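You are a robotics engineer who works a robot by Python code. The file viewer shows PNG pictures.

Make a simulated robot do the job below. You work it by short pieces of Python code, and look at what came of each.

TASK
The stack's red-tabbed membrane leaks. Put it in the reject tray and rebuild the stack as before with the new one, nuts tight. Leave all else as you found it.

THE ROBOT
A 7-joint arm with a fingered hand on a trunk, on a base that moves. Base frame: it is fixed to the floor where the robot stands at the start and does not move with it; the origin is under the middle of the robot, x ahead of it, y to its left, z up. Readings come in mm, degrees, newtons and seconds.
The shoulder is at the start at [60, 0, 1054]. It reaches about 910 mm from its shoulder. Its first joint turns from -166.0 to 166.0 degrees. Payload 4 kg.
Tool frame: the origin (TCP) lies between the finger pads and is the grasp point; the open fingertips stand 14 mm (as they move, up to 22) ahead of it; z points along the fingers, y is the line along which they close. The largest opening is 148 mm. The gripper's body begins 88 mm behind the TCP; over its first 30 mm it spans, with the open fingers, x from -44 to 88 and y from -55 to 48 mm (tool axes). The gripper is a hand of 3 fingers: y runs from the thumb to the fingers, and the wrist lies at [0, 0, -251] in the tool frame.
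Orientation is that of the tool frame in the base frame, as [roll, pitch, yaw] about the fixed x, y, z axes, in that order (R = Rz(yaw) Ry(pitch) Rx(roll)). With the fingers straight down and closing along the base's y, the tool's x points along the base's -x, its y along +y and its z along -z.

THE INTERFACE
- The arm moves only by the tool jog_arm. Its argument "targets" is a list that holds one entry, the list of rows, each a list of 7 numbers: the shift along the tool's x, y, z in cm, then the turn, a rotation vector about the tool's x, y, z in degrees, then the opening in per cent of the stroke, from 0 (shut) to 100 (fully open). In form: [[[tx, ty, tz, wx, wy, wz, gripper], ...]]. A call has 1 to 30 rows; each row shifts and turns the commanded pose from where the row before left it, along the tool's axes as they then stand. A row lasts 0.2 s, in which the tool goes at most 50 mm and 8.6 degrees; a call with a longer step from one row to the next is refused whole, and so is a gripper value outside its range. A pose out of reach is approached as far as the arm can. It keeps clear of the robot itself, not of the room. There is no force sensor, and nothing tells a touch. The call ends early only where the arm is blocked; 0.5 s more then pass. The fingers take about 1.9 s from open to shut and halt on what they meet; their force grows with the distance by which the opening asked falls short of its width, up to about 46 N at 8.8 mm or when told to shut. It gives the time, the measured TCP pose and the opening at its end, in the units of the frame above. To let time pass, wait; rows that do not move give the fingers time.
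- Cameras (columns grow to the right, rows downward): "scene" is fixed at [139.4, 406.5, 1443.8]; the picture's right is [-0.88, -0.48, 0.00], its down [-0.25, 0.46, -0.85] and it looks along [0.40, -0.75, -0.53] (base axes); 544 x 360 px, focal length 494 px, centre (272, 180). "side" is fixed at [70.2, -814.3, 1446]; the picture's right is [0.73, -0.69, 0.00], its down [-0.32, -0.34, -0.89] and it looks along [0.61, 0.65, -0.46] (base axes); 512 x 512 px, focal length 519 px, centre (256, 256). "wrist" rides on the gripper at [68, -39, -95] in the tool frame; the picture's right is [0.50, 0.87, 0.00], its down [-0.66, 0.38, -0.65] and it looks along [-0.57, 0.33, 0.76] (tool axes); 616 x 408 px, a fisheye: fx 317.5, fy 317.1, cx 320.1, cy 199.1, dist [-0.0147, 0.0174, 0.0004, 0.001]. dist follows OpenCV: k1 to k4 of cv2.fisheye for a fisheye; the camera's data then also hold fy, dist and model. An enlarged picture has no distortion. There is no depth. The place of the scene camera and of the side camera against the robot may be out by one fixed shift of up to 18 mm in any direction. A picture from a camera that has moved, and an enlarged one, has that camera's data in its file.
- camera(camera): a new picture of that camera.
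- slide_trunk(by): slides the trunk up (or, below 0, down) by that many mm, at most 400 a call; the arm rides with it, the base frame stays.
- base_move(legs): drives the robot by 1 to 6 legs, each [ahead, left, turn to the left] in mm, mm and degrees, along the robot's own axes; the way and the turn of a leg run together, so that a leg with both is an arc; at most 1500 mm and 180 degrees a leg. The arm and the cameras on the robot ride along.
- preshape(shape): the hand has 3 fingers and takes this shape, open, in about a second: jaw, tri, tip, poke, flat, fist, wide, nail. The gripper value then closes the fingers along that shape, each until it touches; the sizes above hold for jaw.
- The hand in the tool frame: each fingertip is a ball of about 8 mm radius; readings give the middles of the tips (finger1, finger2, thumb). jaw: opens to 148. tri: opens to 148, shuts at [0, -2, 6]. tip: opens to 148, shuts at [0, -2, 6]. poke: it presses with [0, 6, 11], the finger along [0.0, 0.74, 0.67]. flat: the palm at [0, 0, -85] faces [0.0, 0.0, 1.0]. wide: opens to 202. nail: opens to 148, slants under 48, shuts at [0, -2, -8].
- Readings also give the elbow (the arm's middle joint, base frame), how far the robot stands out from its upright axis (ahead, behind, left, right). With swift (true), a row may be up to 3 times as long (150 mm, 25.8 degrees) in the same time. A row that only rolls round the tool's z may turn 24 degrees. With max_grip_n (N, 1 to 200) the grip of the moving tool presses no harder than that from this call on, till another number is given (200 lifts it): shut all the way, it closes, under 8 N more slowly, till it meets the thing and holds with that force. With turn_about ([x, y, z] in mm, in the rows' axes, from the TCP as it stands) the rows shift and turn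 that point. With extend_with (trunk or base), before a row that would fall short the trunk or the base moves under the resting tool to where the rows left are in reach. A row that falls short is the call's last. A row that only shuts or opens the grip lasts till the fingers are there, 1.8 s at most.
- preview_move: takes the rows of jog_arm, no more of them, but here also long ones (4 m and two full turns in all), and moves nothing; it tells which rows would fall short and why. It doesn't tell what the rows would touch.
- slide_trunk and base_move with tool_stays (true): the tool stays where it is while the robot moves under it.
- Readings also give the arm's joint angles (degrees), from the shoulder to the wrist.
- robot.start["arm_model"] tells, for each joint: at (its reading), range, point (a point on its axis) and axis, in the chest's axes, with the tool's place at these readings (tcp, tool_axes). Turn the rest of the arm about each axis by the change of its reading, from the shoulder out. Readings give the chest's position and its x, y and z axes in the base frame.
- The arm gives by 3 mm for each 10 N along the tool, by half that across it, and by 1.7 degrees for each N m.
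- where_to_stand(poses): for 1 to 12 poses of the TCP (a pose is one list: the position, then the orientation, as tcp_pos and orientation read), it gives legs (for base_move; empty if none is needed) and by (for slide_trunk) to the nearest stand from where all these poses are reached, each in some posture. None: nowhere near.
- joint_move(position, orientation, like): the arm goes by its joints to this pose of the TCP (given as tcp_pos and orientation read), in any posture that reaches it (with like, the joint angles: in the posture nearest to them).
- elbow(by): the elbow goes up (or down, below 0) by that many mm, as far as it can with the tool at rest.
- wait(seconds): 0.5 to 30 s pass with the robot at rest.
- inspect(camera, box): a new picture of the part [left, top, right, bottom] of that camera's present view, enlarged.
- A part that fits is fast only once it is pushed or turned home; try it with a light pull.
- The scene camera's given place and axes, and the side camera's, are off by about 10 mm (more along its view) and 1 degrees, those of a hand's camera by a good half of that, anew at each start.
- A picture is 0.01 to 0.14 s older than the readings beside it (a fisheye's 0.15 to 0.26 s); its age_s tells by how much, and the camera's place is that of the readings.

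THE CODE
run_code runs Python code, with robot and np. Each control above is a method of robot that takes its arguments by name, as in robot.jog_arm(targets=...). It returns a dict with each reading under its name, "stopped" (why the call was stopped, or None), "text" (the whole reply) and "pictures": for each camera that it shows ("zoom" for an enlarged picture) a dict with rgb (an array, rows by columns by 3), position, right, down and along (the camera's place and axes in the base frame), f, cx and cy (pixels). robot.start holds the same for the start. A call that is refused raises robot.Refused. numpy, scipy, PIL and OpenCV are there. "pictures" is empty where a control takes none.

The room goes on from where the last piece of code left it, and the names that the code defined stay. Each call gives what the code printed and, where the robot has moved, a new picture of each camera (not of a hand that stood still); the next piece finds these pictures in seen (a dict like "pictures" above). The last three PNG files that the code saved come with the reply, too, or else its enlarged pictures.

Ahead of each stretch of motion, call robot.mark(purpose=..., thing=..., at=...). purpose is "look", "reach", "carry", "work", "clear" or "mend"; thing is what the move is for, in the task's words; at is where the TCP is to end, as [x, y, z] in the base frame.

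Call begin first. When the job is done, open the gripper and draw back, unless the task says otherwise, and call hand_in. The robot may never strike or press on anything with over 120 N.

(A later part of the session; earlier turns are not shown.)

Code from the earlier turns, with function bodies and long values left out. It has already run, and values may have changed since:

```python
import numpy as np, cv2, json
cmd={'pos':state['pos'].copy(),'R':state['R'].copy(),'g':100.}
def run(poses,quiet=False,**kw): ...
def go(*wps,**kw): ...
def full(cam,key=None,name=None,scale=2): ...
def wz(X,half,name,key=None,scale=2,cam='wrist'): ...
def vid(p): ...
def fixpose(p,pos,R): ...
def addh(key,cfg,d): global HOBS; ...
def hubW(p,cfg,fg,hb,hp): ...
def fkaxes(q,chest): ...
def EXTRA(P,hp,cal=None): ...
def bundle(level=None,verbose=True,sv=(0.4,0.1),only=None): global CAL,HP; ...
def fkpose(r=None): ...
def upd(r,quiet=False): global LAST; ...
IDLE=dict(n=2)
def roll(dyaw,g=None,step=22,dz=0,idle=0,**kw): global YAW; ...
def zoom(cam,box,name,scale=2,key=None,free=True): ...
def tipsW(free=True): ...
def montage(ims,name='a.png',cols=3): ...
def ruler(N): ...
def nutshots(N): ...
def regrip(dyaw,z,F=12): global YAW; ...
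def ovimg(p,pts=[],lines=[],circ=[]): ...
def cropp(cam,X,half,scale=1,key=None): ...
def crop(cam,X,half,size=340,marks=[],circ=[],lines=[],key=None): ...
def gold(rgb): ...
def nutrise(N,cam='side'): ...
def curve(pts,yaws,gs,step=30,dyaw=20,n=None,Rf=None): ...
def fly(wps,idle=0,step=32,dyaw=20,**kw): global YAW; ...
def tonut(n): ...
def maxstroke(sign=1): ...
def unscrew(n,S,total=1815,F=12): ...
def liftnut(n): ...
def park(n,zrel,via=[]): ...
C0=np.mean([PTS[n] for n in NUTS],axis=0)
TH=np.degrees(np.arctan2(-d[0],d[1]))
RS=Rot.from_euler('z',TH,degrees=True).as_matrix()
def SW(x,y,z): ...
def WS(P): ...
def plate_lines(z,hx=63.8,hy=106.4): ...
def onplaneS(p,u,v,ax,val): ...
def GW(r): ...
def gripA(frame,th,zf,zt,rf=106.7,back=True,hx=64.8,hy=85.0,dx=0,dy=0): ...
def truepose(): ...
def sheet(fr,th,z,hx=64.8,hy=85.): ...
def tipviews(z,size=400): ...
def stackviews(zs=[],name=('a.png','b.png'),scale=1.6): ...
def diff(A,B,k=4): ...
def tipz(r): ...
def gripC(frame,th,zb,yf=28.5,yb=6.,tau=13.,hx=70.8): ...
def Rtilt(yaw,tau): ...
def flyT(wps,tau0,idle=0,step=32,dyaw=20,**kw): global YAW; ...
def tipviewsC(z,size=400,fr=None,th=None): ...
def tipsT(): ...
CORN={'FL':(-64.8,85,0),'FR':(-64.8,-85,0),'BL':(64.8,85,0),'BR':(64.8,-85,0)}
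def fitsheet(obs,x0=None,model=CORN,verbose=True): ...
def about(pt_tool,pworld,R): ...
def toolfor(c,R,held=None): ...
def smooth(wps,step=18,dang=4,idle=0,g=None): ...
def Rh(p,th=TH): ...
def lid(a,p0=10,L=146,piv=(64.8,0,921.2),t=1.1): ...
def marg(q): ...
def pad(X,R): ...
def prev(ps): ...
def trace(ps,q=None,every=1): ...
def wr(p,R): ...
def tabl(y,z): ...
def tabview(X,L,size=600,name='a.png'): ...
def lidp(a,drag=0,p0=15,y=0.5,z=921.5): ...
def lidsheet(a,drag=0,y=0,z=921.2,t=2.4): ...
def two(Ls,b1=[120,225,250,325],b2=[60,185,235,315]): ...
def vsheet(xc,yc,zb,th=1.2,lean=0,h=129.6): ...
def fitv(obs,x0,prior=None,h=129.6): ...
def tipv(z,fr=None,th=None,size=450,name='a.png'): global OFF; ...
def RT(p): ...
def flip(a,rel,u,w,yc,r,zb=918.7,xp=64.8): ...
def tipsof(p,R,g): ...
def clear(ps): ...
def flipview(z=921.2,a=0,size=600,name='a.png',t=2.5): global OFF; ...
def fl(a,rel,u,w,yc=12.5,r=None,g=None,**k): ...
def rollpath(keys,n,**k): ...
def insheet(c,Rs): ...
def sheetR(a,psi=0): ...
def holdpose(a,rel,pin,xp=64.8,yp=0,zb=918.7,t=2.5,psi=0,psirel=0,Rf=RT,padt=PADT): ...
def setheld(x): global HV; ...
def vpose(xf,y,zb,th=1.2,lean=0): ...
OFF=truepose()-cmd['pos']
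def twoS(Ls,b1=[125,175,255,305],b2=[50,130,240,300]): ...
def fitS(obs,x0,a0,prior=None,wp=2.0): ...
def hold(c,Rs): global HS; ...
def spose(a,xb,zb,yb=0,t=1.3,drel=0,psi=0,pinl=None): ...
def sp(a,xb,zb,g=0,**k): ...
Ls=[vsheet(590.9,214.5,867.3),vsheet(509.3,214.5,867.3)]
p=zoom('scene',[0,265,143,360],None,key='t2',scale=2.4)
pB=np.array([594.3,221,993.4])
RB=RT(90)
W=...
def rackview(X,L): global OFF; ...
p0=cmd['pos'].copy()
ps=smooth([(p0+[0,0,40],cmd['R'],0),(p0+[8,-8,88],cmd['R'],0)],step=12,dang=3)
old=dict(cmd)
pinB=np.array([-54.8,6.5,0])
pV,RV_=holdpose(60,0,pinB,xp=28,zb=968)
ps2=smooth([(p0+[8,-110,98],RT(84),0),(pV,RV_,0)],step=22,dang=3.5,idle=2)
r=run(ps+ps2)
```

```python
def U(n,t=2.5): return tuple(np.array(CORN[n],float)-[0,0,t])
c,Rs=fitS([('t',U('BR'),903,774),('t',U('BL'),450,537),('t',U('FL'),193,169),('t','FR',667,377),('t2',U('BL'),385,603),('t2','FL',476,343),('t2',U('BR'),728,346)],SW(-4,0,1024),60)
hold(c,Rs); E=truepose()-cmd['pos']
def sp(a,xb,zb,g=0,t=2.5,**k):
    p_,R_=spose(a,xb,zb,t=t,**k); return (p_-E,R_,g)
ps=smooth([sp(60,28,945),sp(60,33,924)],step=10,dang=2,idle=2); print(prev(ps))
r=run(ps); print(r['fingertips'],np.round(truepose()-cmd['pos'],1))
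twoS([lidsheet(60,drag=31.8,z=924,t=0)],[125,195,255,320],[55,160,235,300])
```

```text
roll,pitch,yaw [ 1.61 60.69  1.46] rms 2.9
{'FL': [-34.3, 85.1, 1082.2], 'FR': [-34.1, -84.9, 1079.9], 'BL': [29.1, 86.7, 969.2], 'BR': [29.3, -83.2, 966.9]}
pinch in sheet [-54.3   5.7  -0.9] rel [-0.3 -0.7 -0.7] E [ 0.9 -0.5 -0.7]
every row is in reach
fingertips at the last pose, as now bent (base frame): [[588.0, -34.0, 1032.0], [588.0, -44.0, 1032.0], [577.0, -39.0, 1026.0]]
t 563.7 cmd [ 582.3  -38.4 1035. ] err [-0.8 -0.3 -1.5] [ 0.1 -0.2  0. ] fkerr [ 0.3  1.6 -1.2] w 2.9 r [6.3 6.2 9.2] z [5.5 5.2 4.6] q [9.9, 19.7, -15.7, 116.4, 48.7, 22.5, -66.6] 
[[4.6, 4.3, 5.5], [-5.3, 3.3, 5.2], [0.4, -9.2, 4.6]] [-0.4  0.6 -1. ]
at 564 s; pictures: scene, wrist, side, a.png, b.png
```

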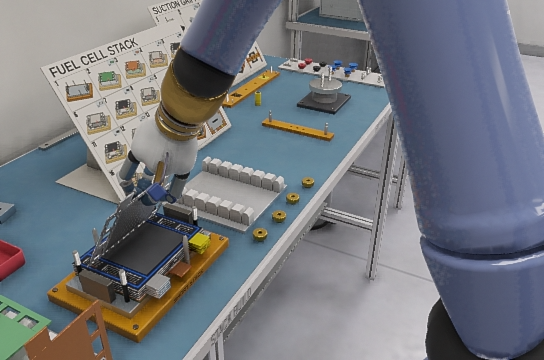

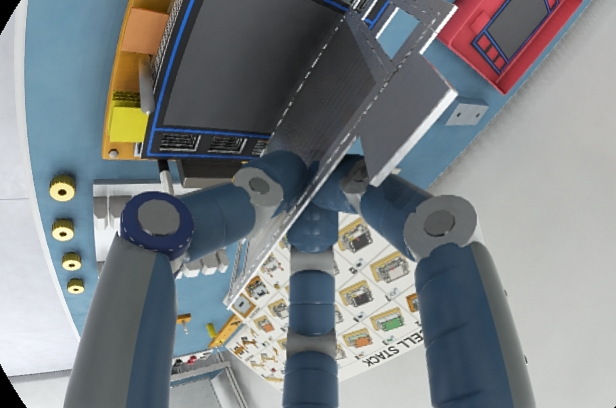

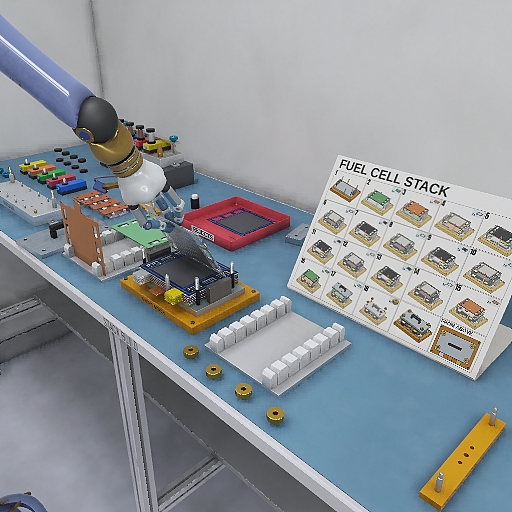

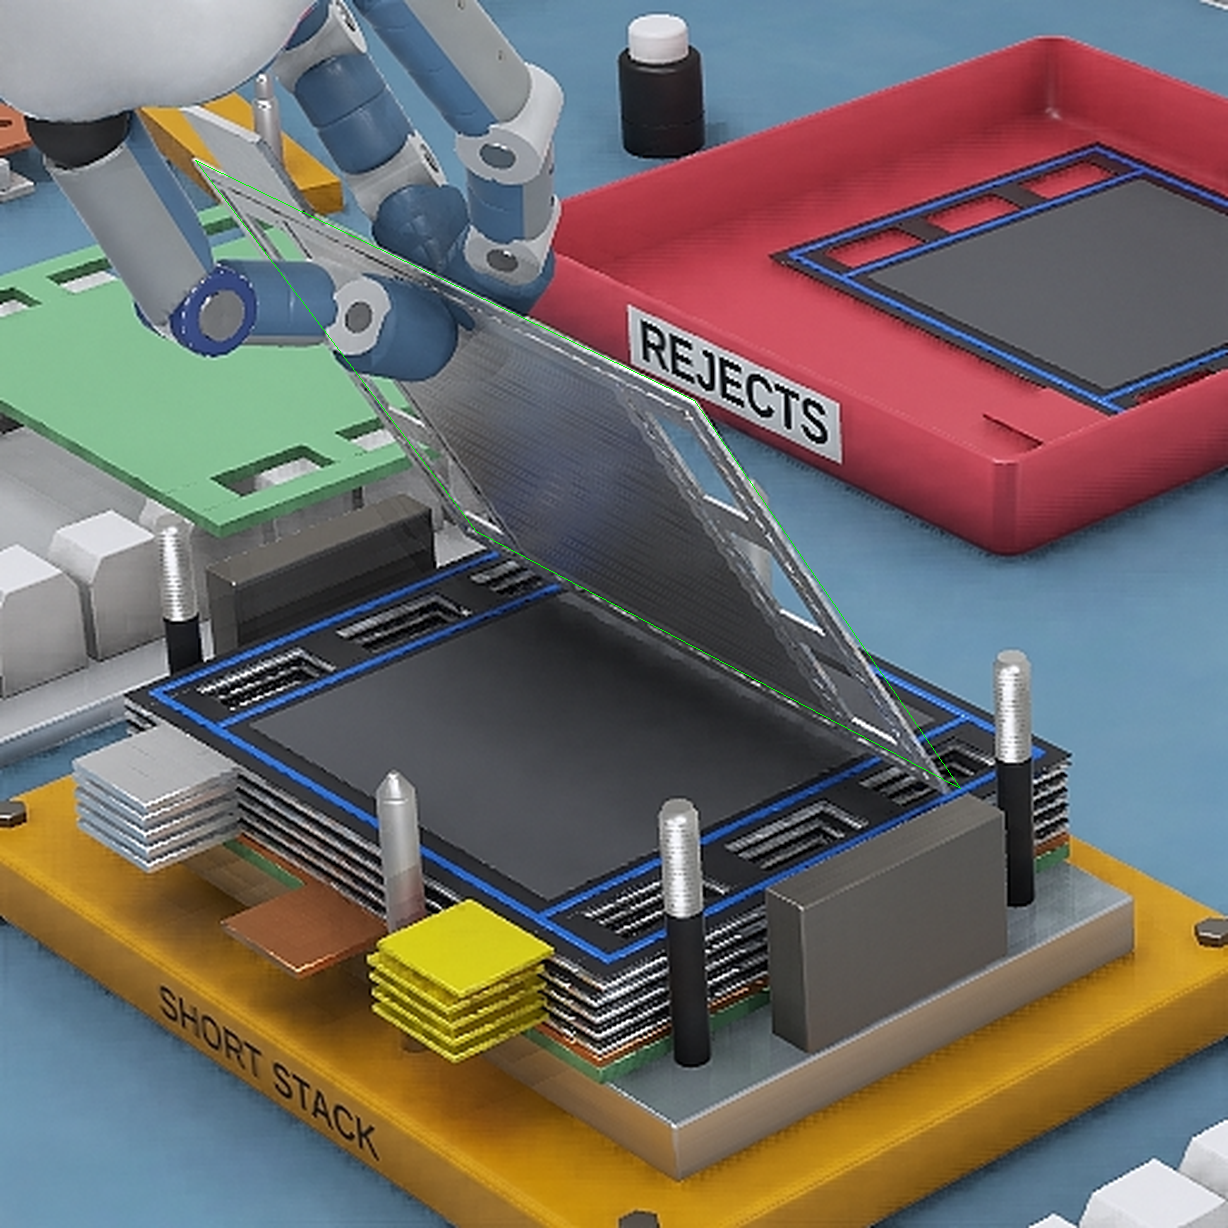

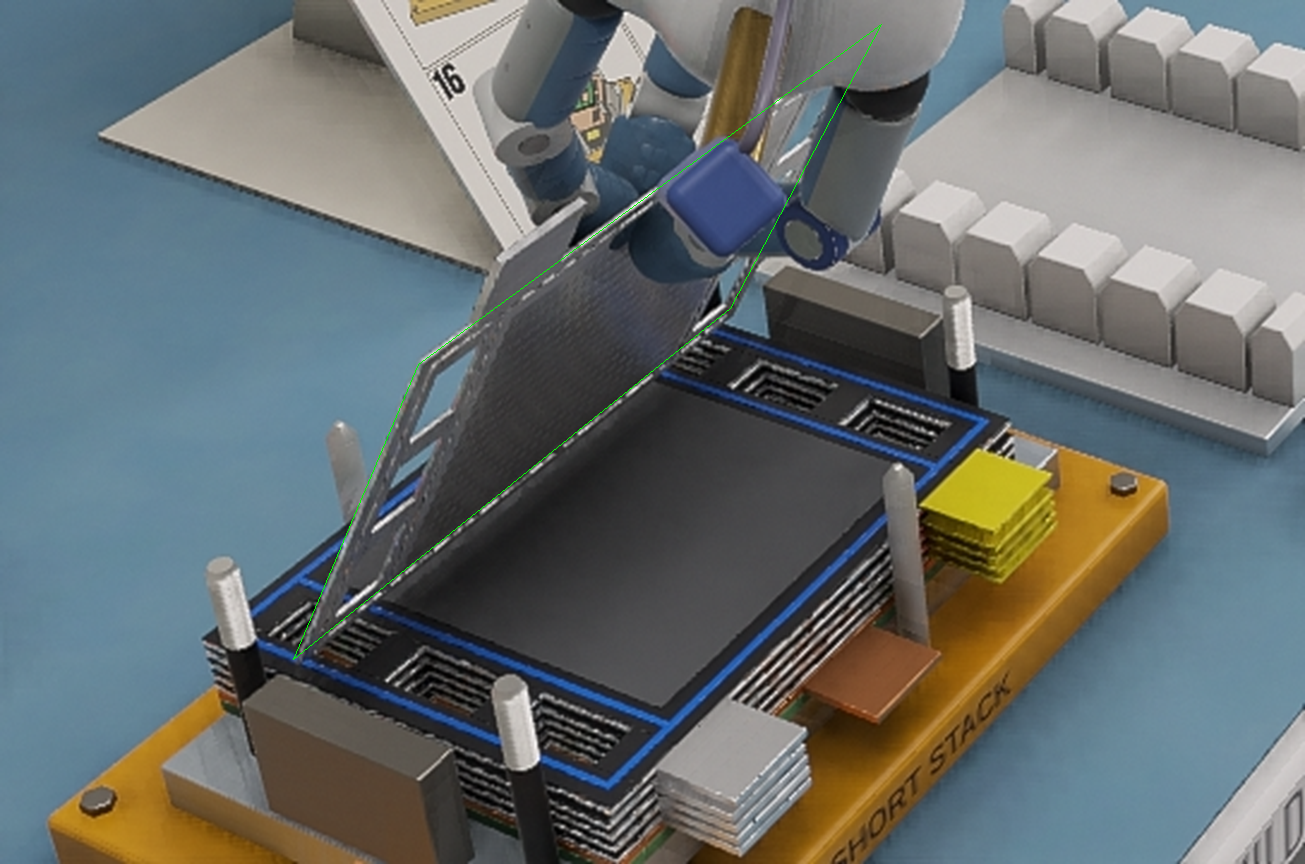

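```python
E=np.array([0.0,0.4,-0.7])
W=[sp(58,44,923),sp(54,56,922),sp(48,62,919.6),sp(38,62.8,918.6,drel=2),sp(23,63.4,918.6,drel=9)]
ps=smooth(W,step=7,dang=2.6,idle=2); print(len(ps),prev(ps))
r=run(ps); print(r['fingertips'],np.round(truepose()-cmd['pos'],1))
twoS([lidsheet(23,drag=1.4,z=918.7,t=2.5)],[125,222,250,320],[65,185,225,300])
```

```text
19 every row is in reach
fingertips at the last pose, as now bent (base frame): [[565.0, -35.0, 973.0], [566.0, -45.0, 973.0], [559.0, -41.0, 962.0]]
t 567.6 cmd [559.8 -39.7 972.8] err [-0.7 -0.9 -0.4] [-0.  -0.   0.3] fkerr [-0.1  1.7 -1. ] w 2.3 r [6.3 6.2 9. ] z [5.5 5.2 6. ] q [17.3, 33.2, -16.1, 137.7, 141.1, 55.4, -165.2] 
[[4.6, 4.3, 5.5], [-5.3, 3.3, 5.2], [0.0, -9.0, 6.0]] [-0.6 -0.4 -0.2]
at 568 s; pictures: scene, wrist, side, a.png, b.png
```

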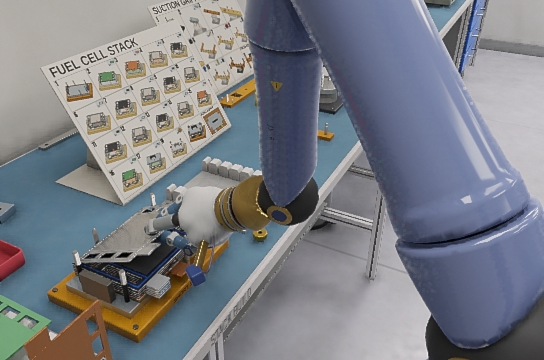

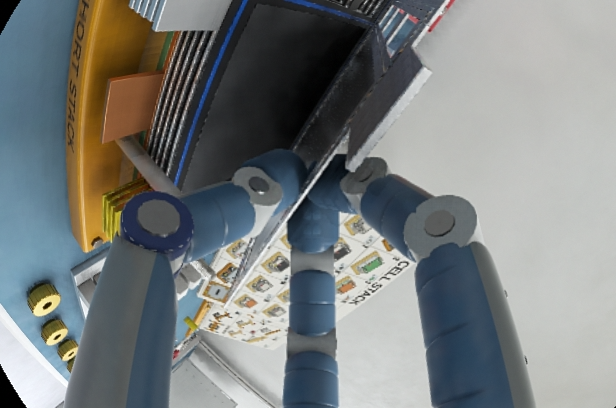

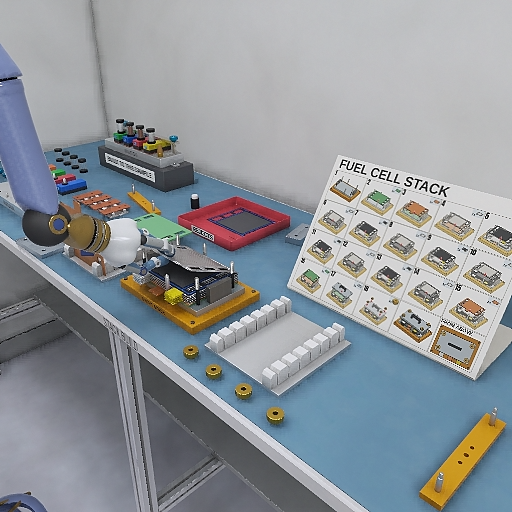

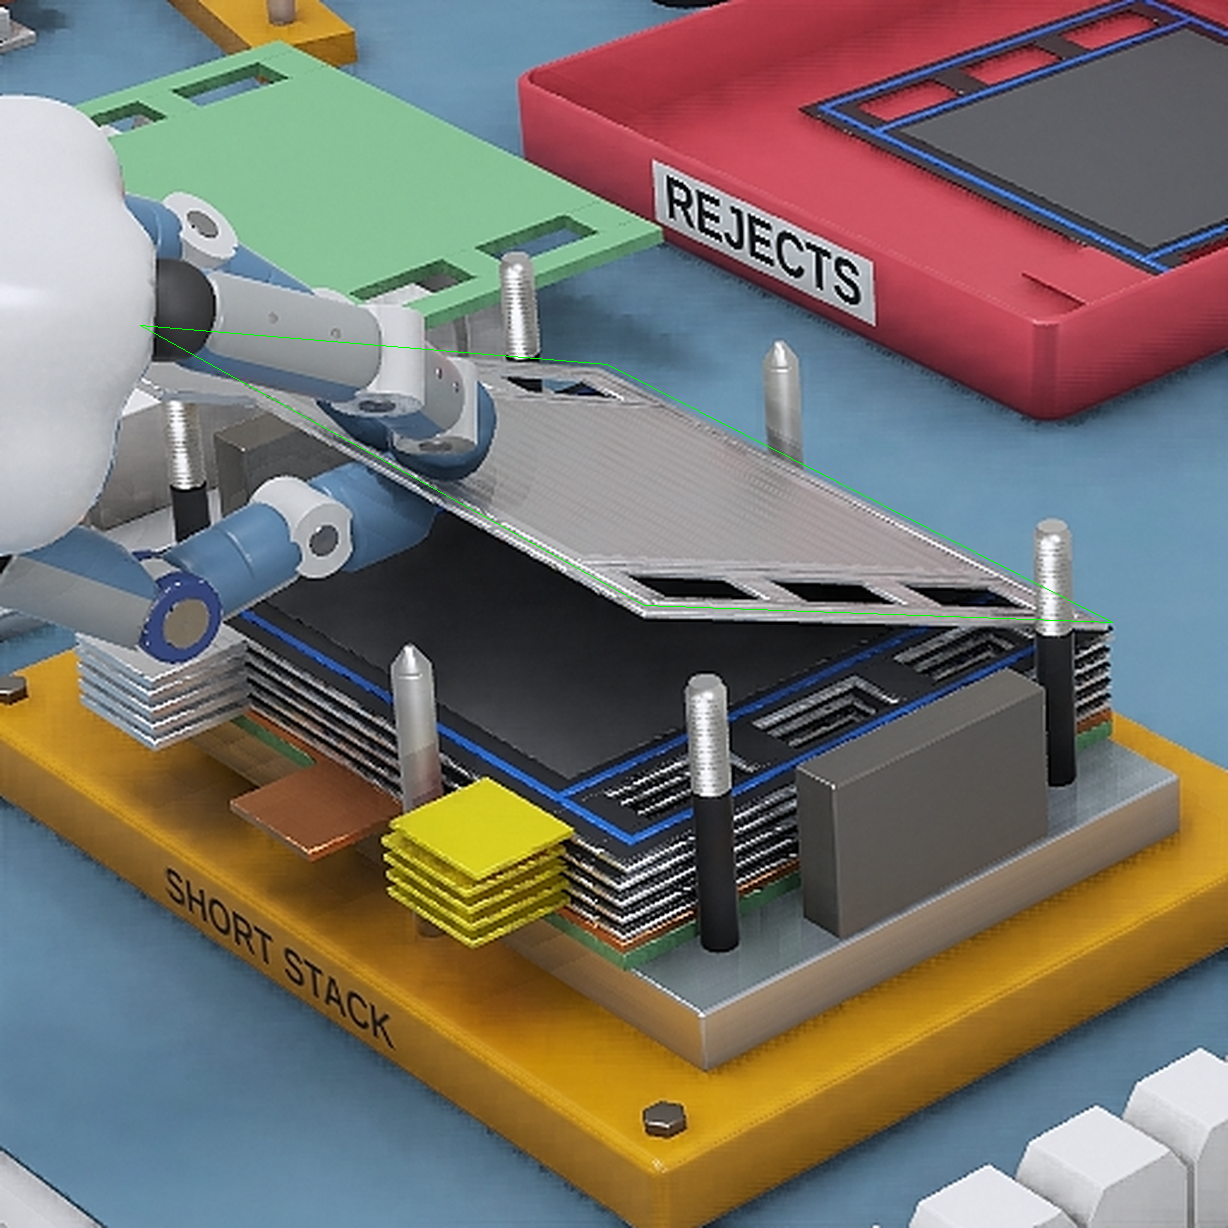

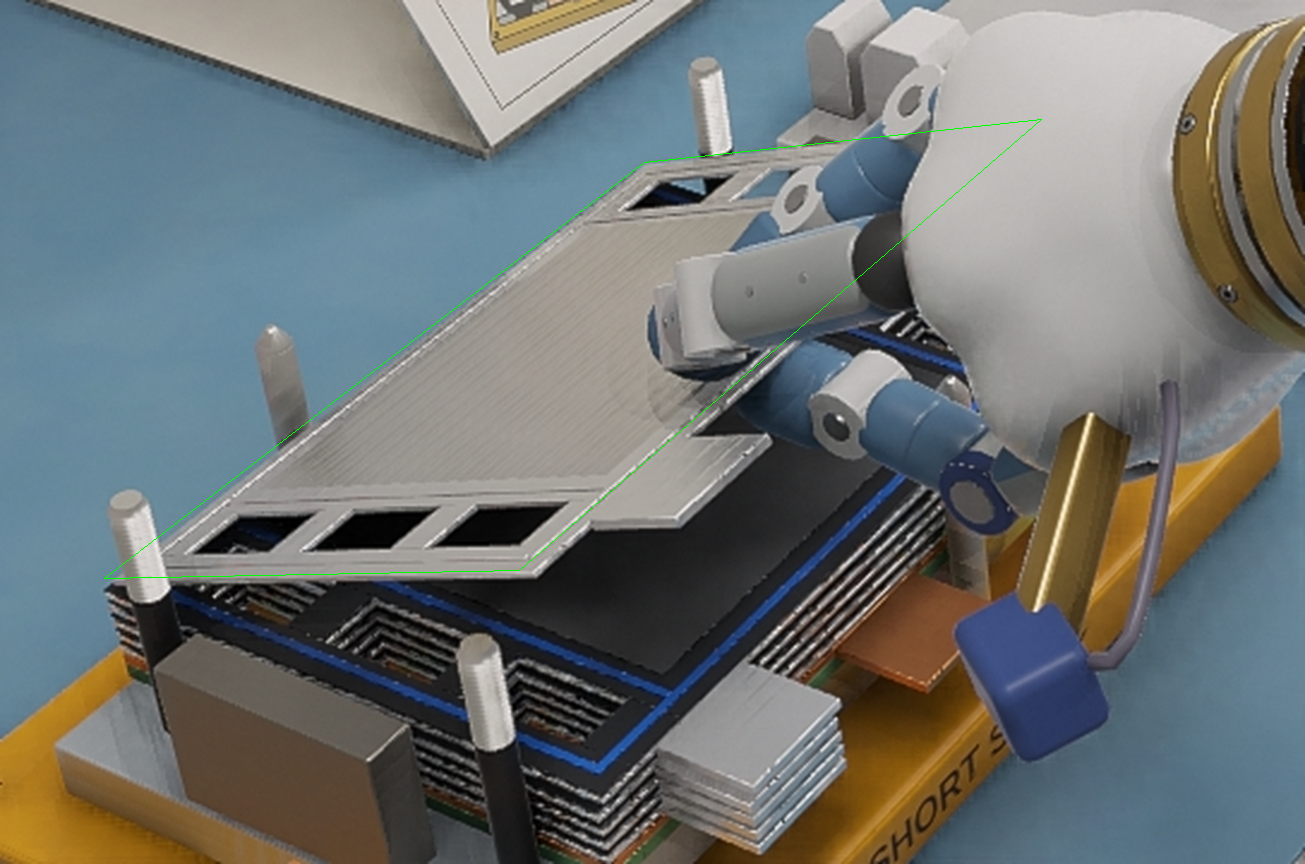

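```python
c,Rs=fitS([('t','FR',643,613),('t','BR',1110,627),('t','BL',604,368),('t2','FL',535,573),('t2','BR',642,168),('t2','BL',109,582)],SW(5,0,946),23)
hold(c,Rs)
```

```text
roll,pitch,yaw [ 0.24 22.76  0.61] rms 2.2
{'FL': [-56.9, 84.0, 971.0], 'FR': [-55.4, -86.0, 970.3], 'BL': [62.6, 85.3, 920.8], 'BR': [64.1, -84.7, 920.2]}
pinch in sheet [-54.2   5.8   0.6] rel [-0.4  8.5 -1.2] E [-0.6 -0.4 -0.2]
at 568 s; pictures: none, as the robot has not moved
```

```python
E=truepose()-cmd['pos']
ps=[sp(a,63.6,918.5,drel=(22.8-a)*1.2) for a in (22,20.8,19.5,18.2,17,15.8,14.6,13.6,13,13,13)]
print(prev(ps)); r=run(ps); print(r['fingertips'],np.round(truepose()-cmd['pos'],1),[np.round(WS(t),1) for t in tipsT()])
twoS([lidsheet(13,drag=1.0,z=918.7,t=2.5)],[125,232,250,320],[65,195,225,305])
```

```text
every row is in reach
fingertips at the last pose, as now bent (base frame): [[560.0, -35.0, 954.0], [560.0, -45.0, 954.0], [554.0, -40.0, 943.0]]
t 569.9 cmd [554.5 -38.9 954.1] err [-0.8 -0.4 -1. ] [ 0.  -0.4  0.1] fkerr [ 0.6  2.  -0.9] w 1.6 r [ 5.8  6.2 11.4] z [4.9 5.2 7.1] q [9.5, 37.3, -23.8, 137.8, 142.5, 58.7, -162.5] 
[[4.2, 4.0, 4.9], [-5.3, 3.3, 5.2], [-0.2, -11.4, 7.1]] [-0.4  0.2 -0.4] [array([-48.1,  10.6, 954.3]), array([-48.4,   1.1, 953.7]), array([-54.7,   6.1, 940.3])]
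at 570 s; pictures: scene, wrist, side, a.png, b.png
```

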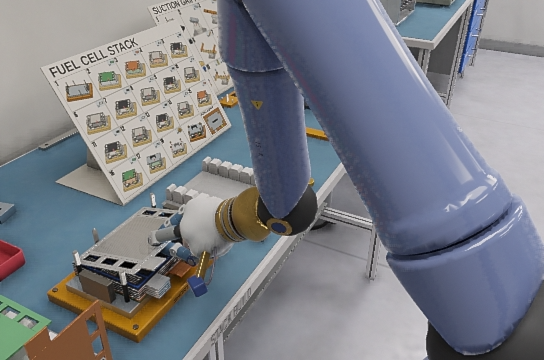

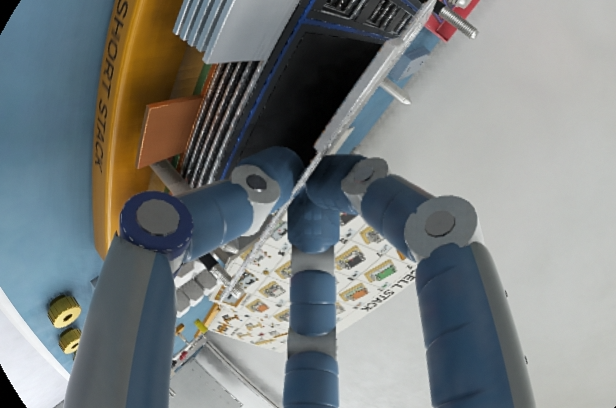

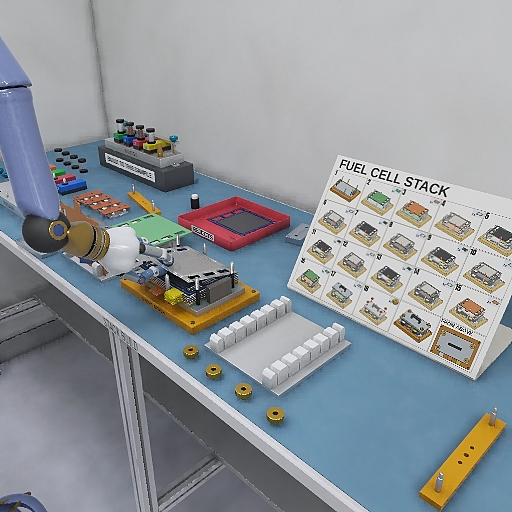

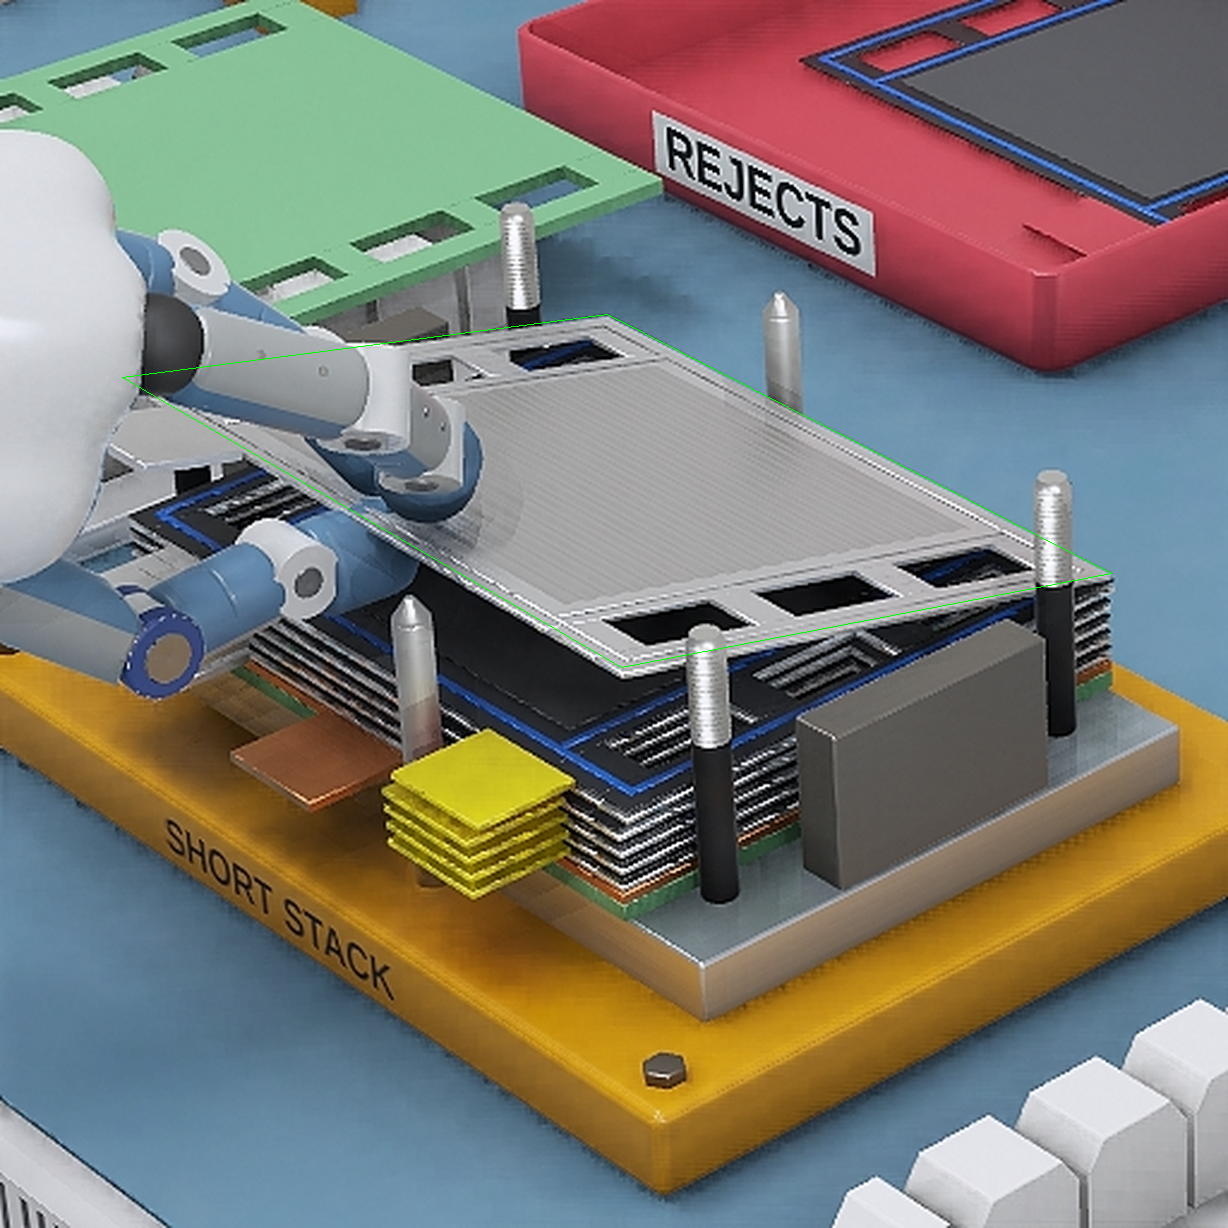

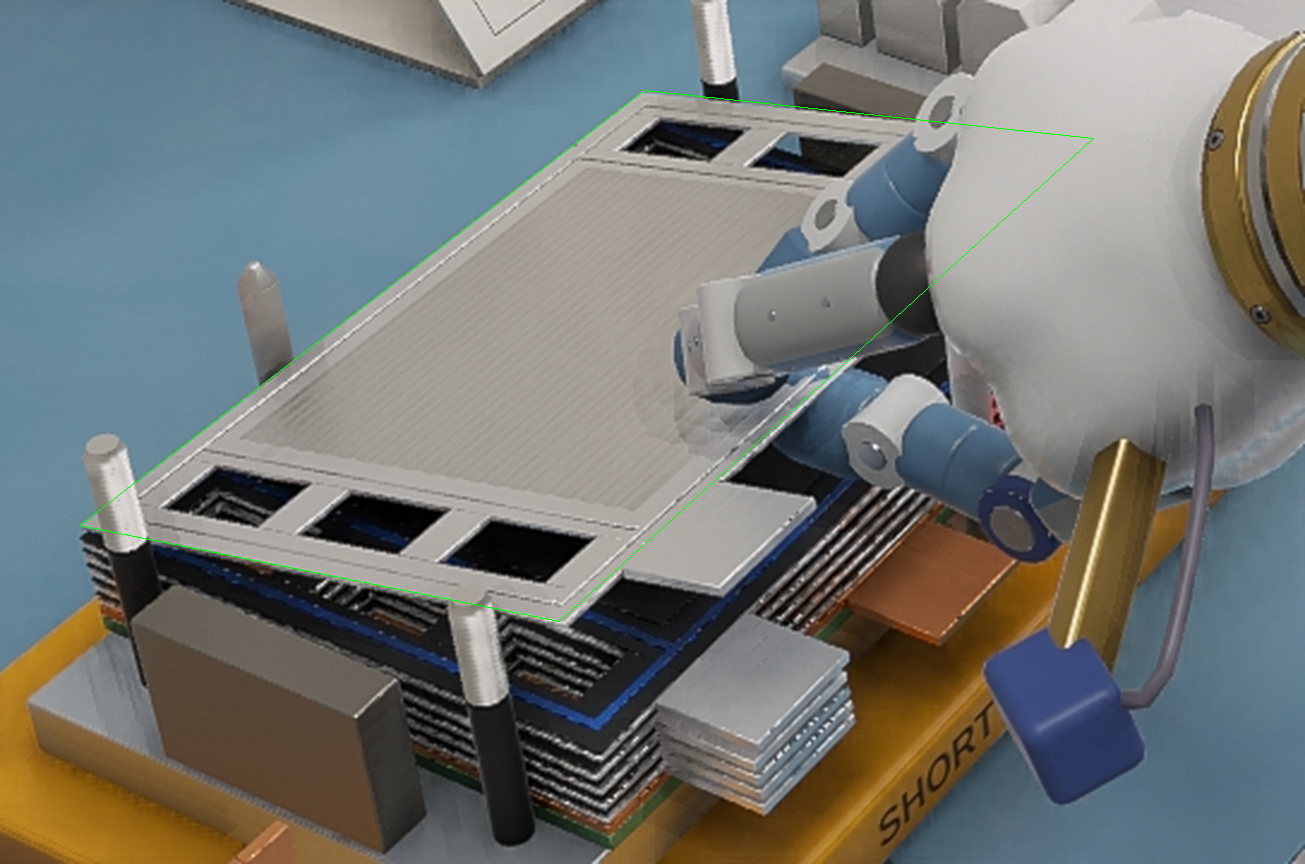

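```python
ps=[sp(a,64.2,918.5,drel=(22.8-a)*1.2) for a in (12,11,10,9.3,9,9)]
r=run(ps); print([np.round(WS(t),1) for t in tipsT()])
def letdown(thing,lift=3.5):
    p0=cmd['pos'].copy(); ex=RS[:,0]; robot.mark(purpose='clear',thing=thing,at=list(p0-32*ex))
    ps=[(p0+[0,0,lift*0.7],cmd['R'],GW(16)),(p0+[0,0,lift],cmd['R'],GW(16)),(p0+[0,0,lift],cmd['R'],GW(16))]
    ps+=[(p0+ex*dx+[0,0,lift+dz],cmd['R'],GW(16)) for dx,dz in [(-2,0),(-5,-0.3),(-8,-1),(-11,-2.3),(-13.5,-4),(-16,-6),(-19,-7.5),(-23,-8),(-28,-7),(-33,-5),(-33,-5),(-33,-5)]]
    r=run(ps); print(r['fingertips'],[np.round(WS(t),1) for t in tipsT()])
assert tipsT()[2][2]>929.5
letdown('bipolar plate')
twoS([sheet(C0,TH,921.2)],[135,240,250,320],[70,200,220,305])
```

```text
t 571.3 cmd [553.4 -38.9 946. ] err [-0.4 -1.9 -0.3] [-0.1 -0.4  0.1] fkerr [-1.1 -1.6 -0.3] w 2.2 r [ 5.8  6.2 11.7] z [4.9 5.2 7.3] q [6.6, 39.4, -27.0, 137.4, 142.4, 60.1, -160.5] 
[array([-49.9,   8.9, 946. ]), array([-50.2,  -0.6, 945.5]), array([-56.7,   4.2, 931.7])]
t 574.5 cmd [520.4 -39.5 944.5] err [ 0.9 -1.8 -1.1] [-0.1  0.   0.3] fkerr [-0.5 -1.8 -1.3] w 15.6 r [16.8 16.  16. ] z [6.4 6.1 6. ] q [8.0, 39.0, -28.7, 142.2, 140.6, 64.1, -162.9] 
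[[14.7, 8.1, 6.4], [-13.5, 8.5, 6.1], [0.0, -16.0, 6.0]] [array([-78. ,  19.1, 946.5]), array([-78.4,  -9.1, 947.5]), array([-92. ,   4.2, 927. ])]
at 575 s; pictures: scene, wrist, side, a.png, b.png
```

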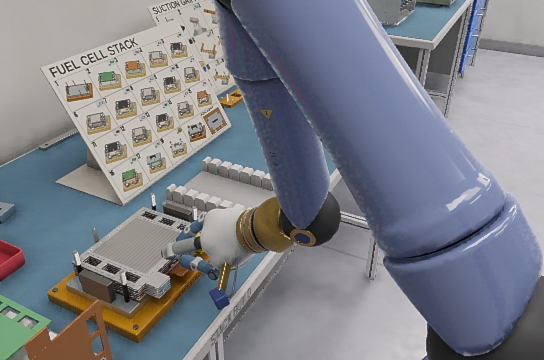

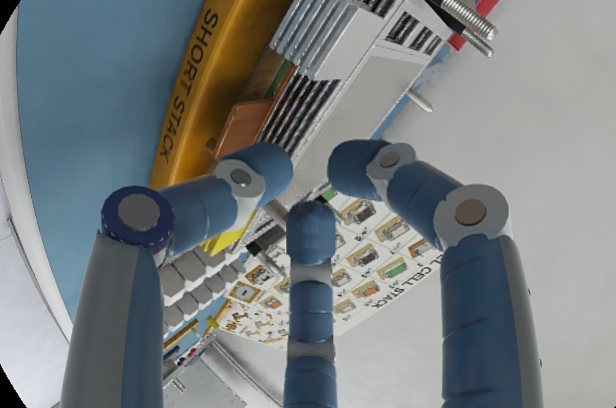

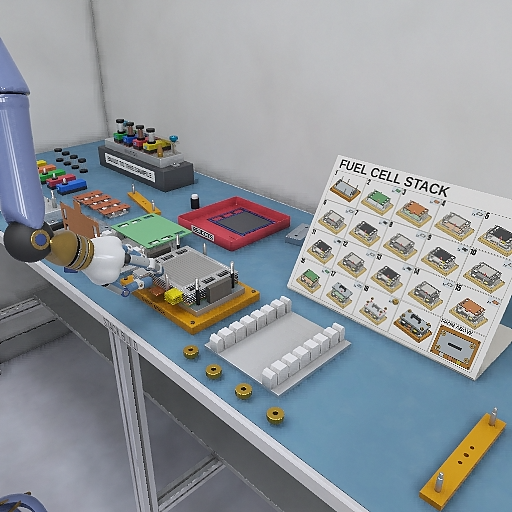

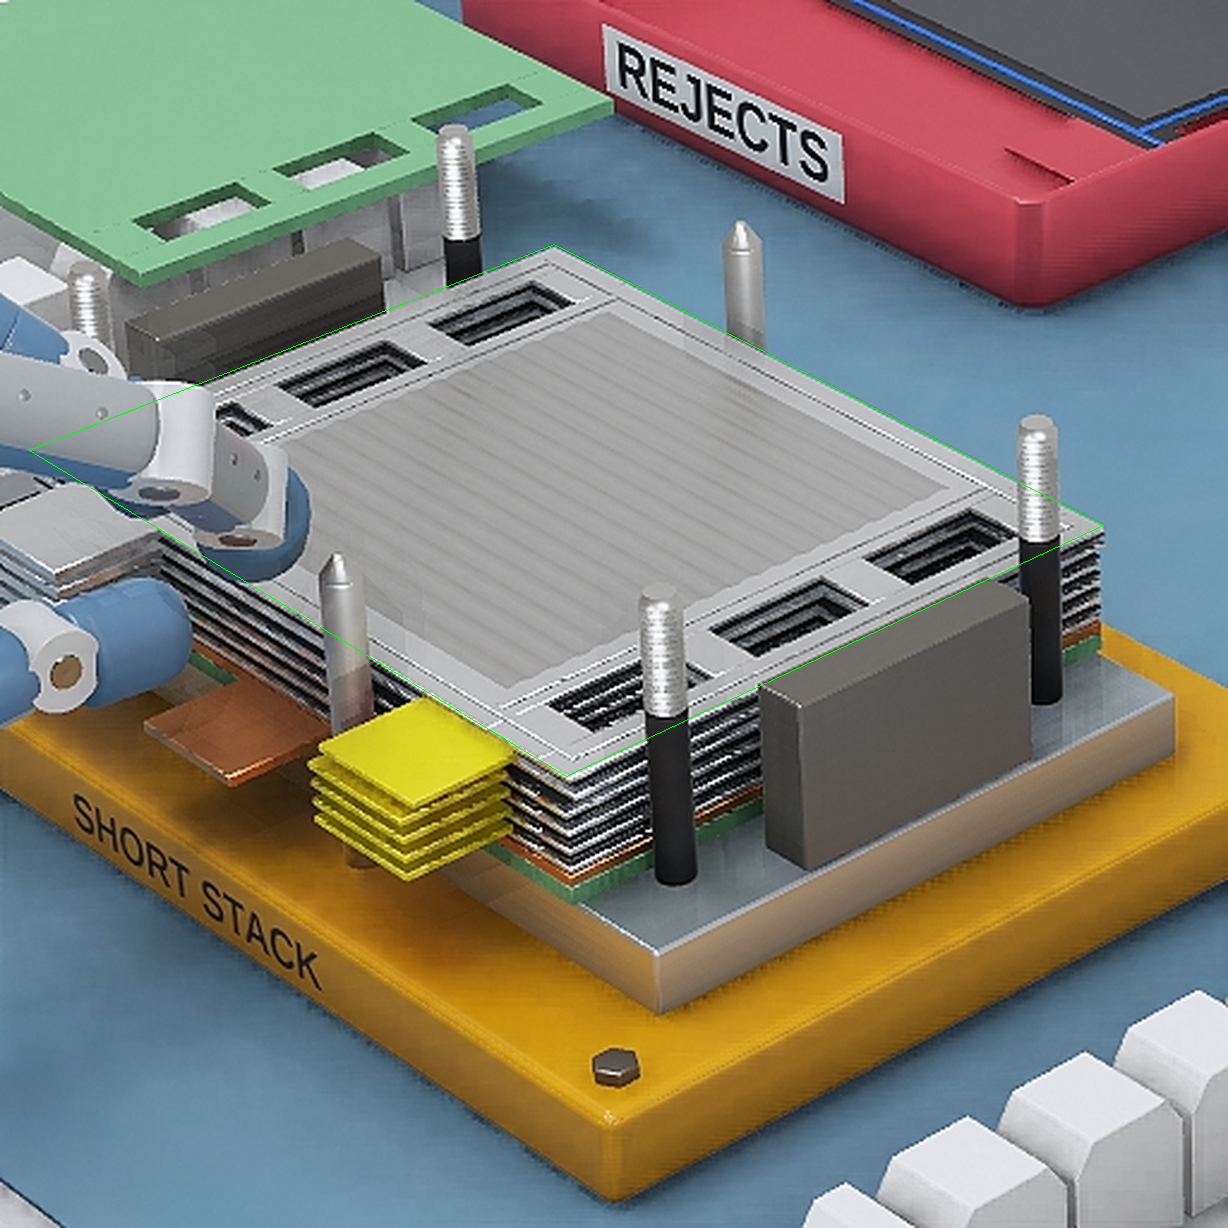

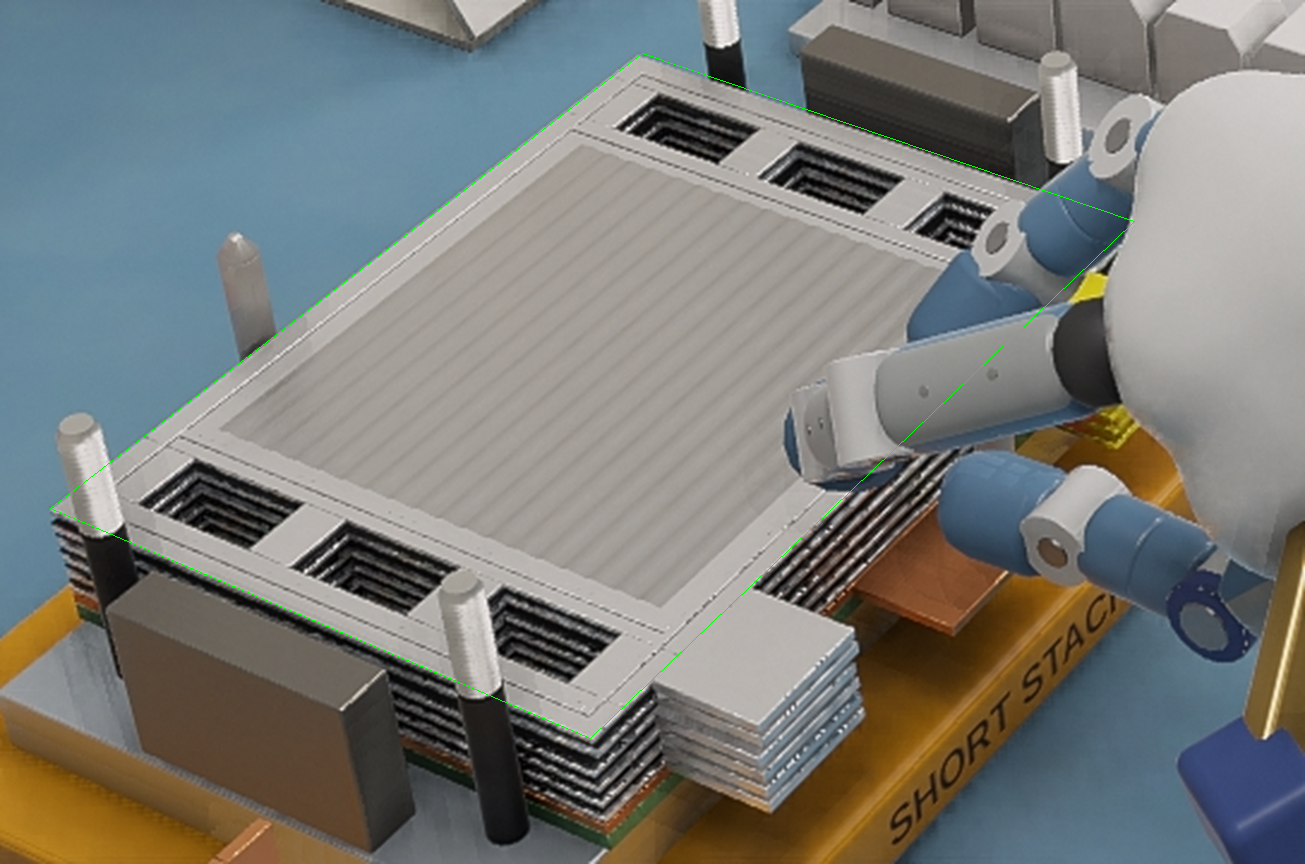

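```python
pC=np.array([513.8,214.5,1019.0])
robot.mark(purpose='reach',thing='copper collector plate (its tab)',at=list(pC))
p0=cmd['pos'].copy(); RB=RT(90)
W=[(p0+[-3,3,40],RT(45),GW(18)),(np.array([515,50,1055.]),RT(72),GW(23)),(np.array([515,185,1068.]),RT(88),GW(24)),(pC+[0.5,-1,30],RB,GW(24)),(pC,RB,GW(24))]
ps=smooth(W,step=26,dang=5.5,idle=2); print(len(ps),clear(ps),prev(ps))
r=run(ps)
Lt=[np.array(v) for v in [(509.3,228.2,997),(509.3,228.2,1021),(509.8,200.8,1021),(509.8,200.8,997)]]
rackview(np.array([510,214.5,1012.]),[vsheet(509.3,214.5,867.3),Lt])
```

```text
22 10.8 every row is in reach
fingertips at the last pose, as now bent (base frame): [[520.0, 228.0, 1013.0], [521.0, 200.0, 1013.0], [497.0, 213.0, 1013.0]]
t 579.0 cmd [ 513.8  214.5 1019. ] err [ 0.5  0.2 -1.5] [-0.1 -0.  -0. ] fkerr [-1.2 -1.6 -0.8] w 30.0 r [23.2 23.6 22.7] z [6.7 6.2 5.6] q [-39.3, 25.8, -33.5, 107.0, 17.5, 52.4, -3.3] 
[-0.3 -0.8 -1. ] [[525.3, 233.7, 1011.3], [525.3, 193.3, 1011.9], [490.8, 213.8, 1012.4]]
at 579 s; pictures: scene, wrist, side, a.png
```

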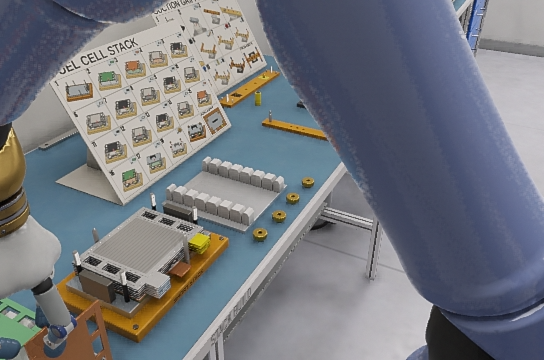

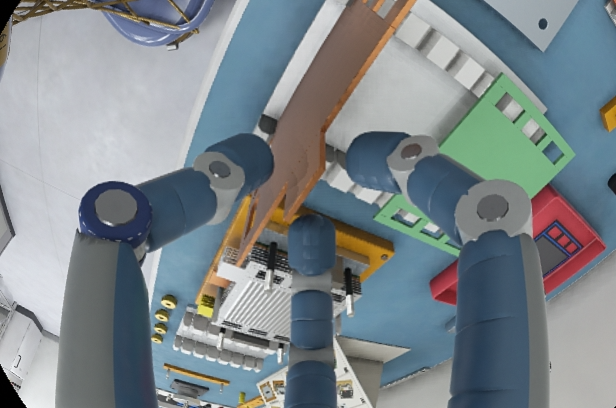

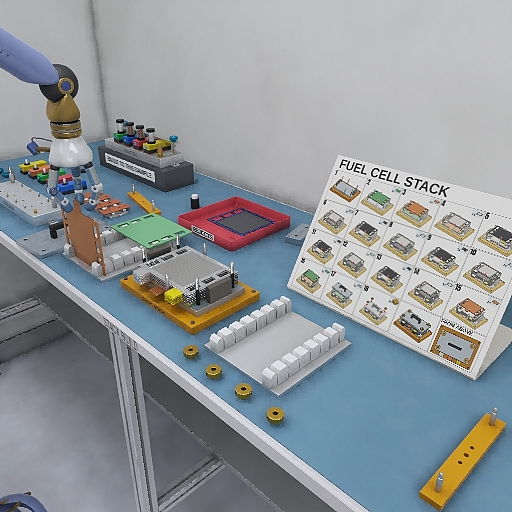

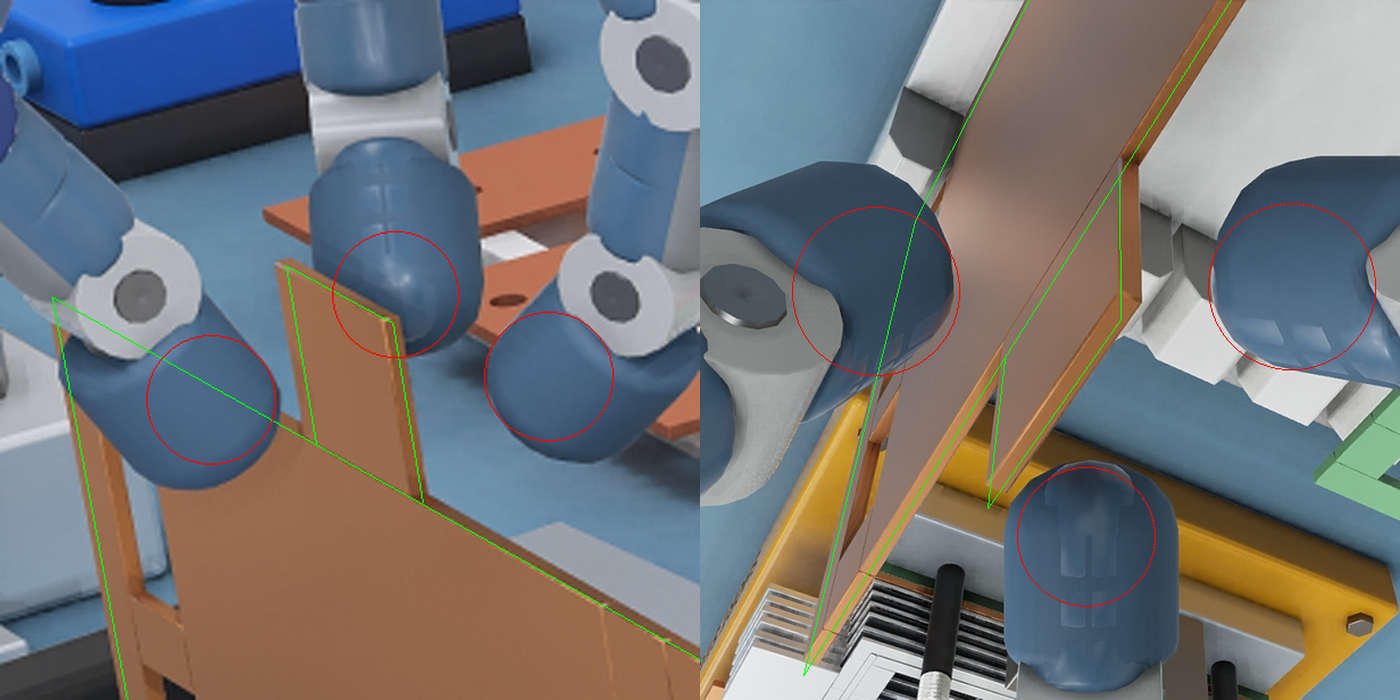

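```python
r=go(dict(p=cmd['pos']+[-0.8,2,0],n=1),dict(g=0,n=1),IDLE,max_grip_n=15); print(r['fingertips'])
robot.mark(purpose='carry',thing='copper collector plate',at=list(SW(-80,0,930)))
p0=cmd['pos'].copy()
ps=smooth([(p0+[0,0,40],cmd['R'],0),(p0+[12,-8,92],cmd['R'],0)],step=12,dang=3)
old=dict(cmd); cmd['pos'],cmd['R']=ps[-1][0],ps[-1][1]
pinC=np.array([-79.8,0,0]); pV,RV_=holdpose(66,0,pinC,xp=28,zb=968)
ps2=smooth([(p0+[35,-115,100],RT(84),0),(pV,RV_,0)],step=22,dang=3.5,idle=2); cmd.update(old)
print(pV,prev(ps+ps2))
r=run(ps+ps2); print(r['fingertips'],np.round(truepose()-cmd['pos'],1))
twoS([lidsheet(66,drag=36.8,z=968,t=0)],[120,165,260,305],[40,115,240,300])
```

```text
t 581.7 cmd [ 513.   216.5 1019. ] err [-0.5 -0.3 -0.6] [-0.1  0.1 -0. ] fkerr [-1.4 -0.7 -0.8] w 2.3 r [8.1 7.5 8. ] z [3.8 5.1 6.5] q [-39.6, 25.7, -33.4, 107.1, 17.5, 52.4, -3.0] 
[[6.7, 4.5, 3.8], [-5.6, 5.0, 5.1], [0.4, -8.0, 6.5]]
[ 579.5   -44.81 1106.94] every row is in reach
fingertips at the last pose, as now bent (base frame): [[585.0, -38.0, 1105.0], [585.0, -50.0, 1104.0], [574.0, -46.0, 1098.0]]
t 587.8 cmd [ 579.5  -44.8 1106.9] err [ 0.1 -2.  -0.4] [0.1 0.2 0.2] fkerr [-0.9 -0.5 -1. ] w 1.7 r [7.9 6.  8. ] z [4.3 5.3 6.5] q [-8.0, 18.6, -37.8, 104.2, 32.8, 43.5, -47.9] 
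[[6.3, 4.7, 4.3], [-3.9, 4.5, 5.3], [0.4, -8.0, 6.5]] [-1.  -0.9 -0.8]
at 588 s; pictures: scene, wrist, side, a.png, b.png
```

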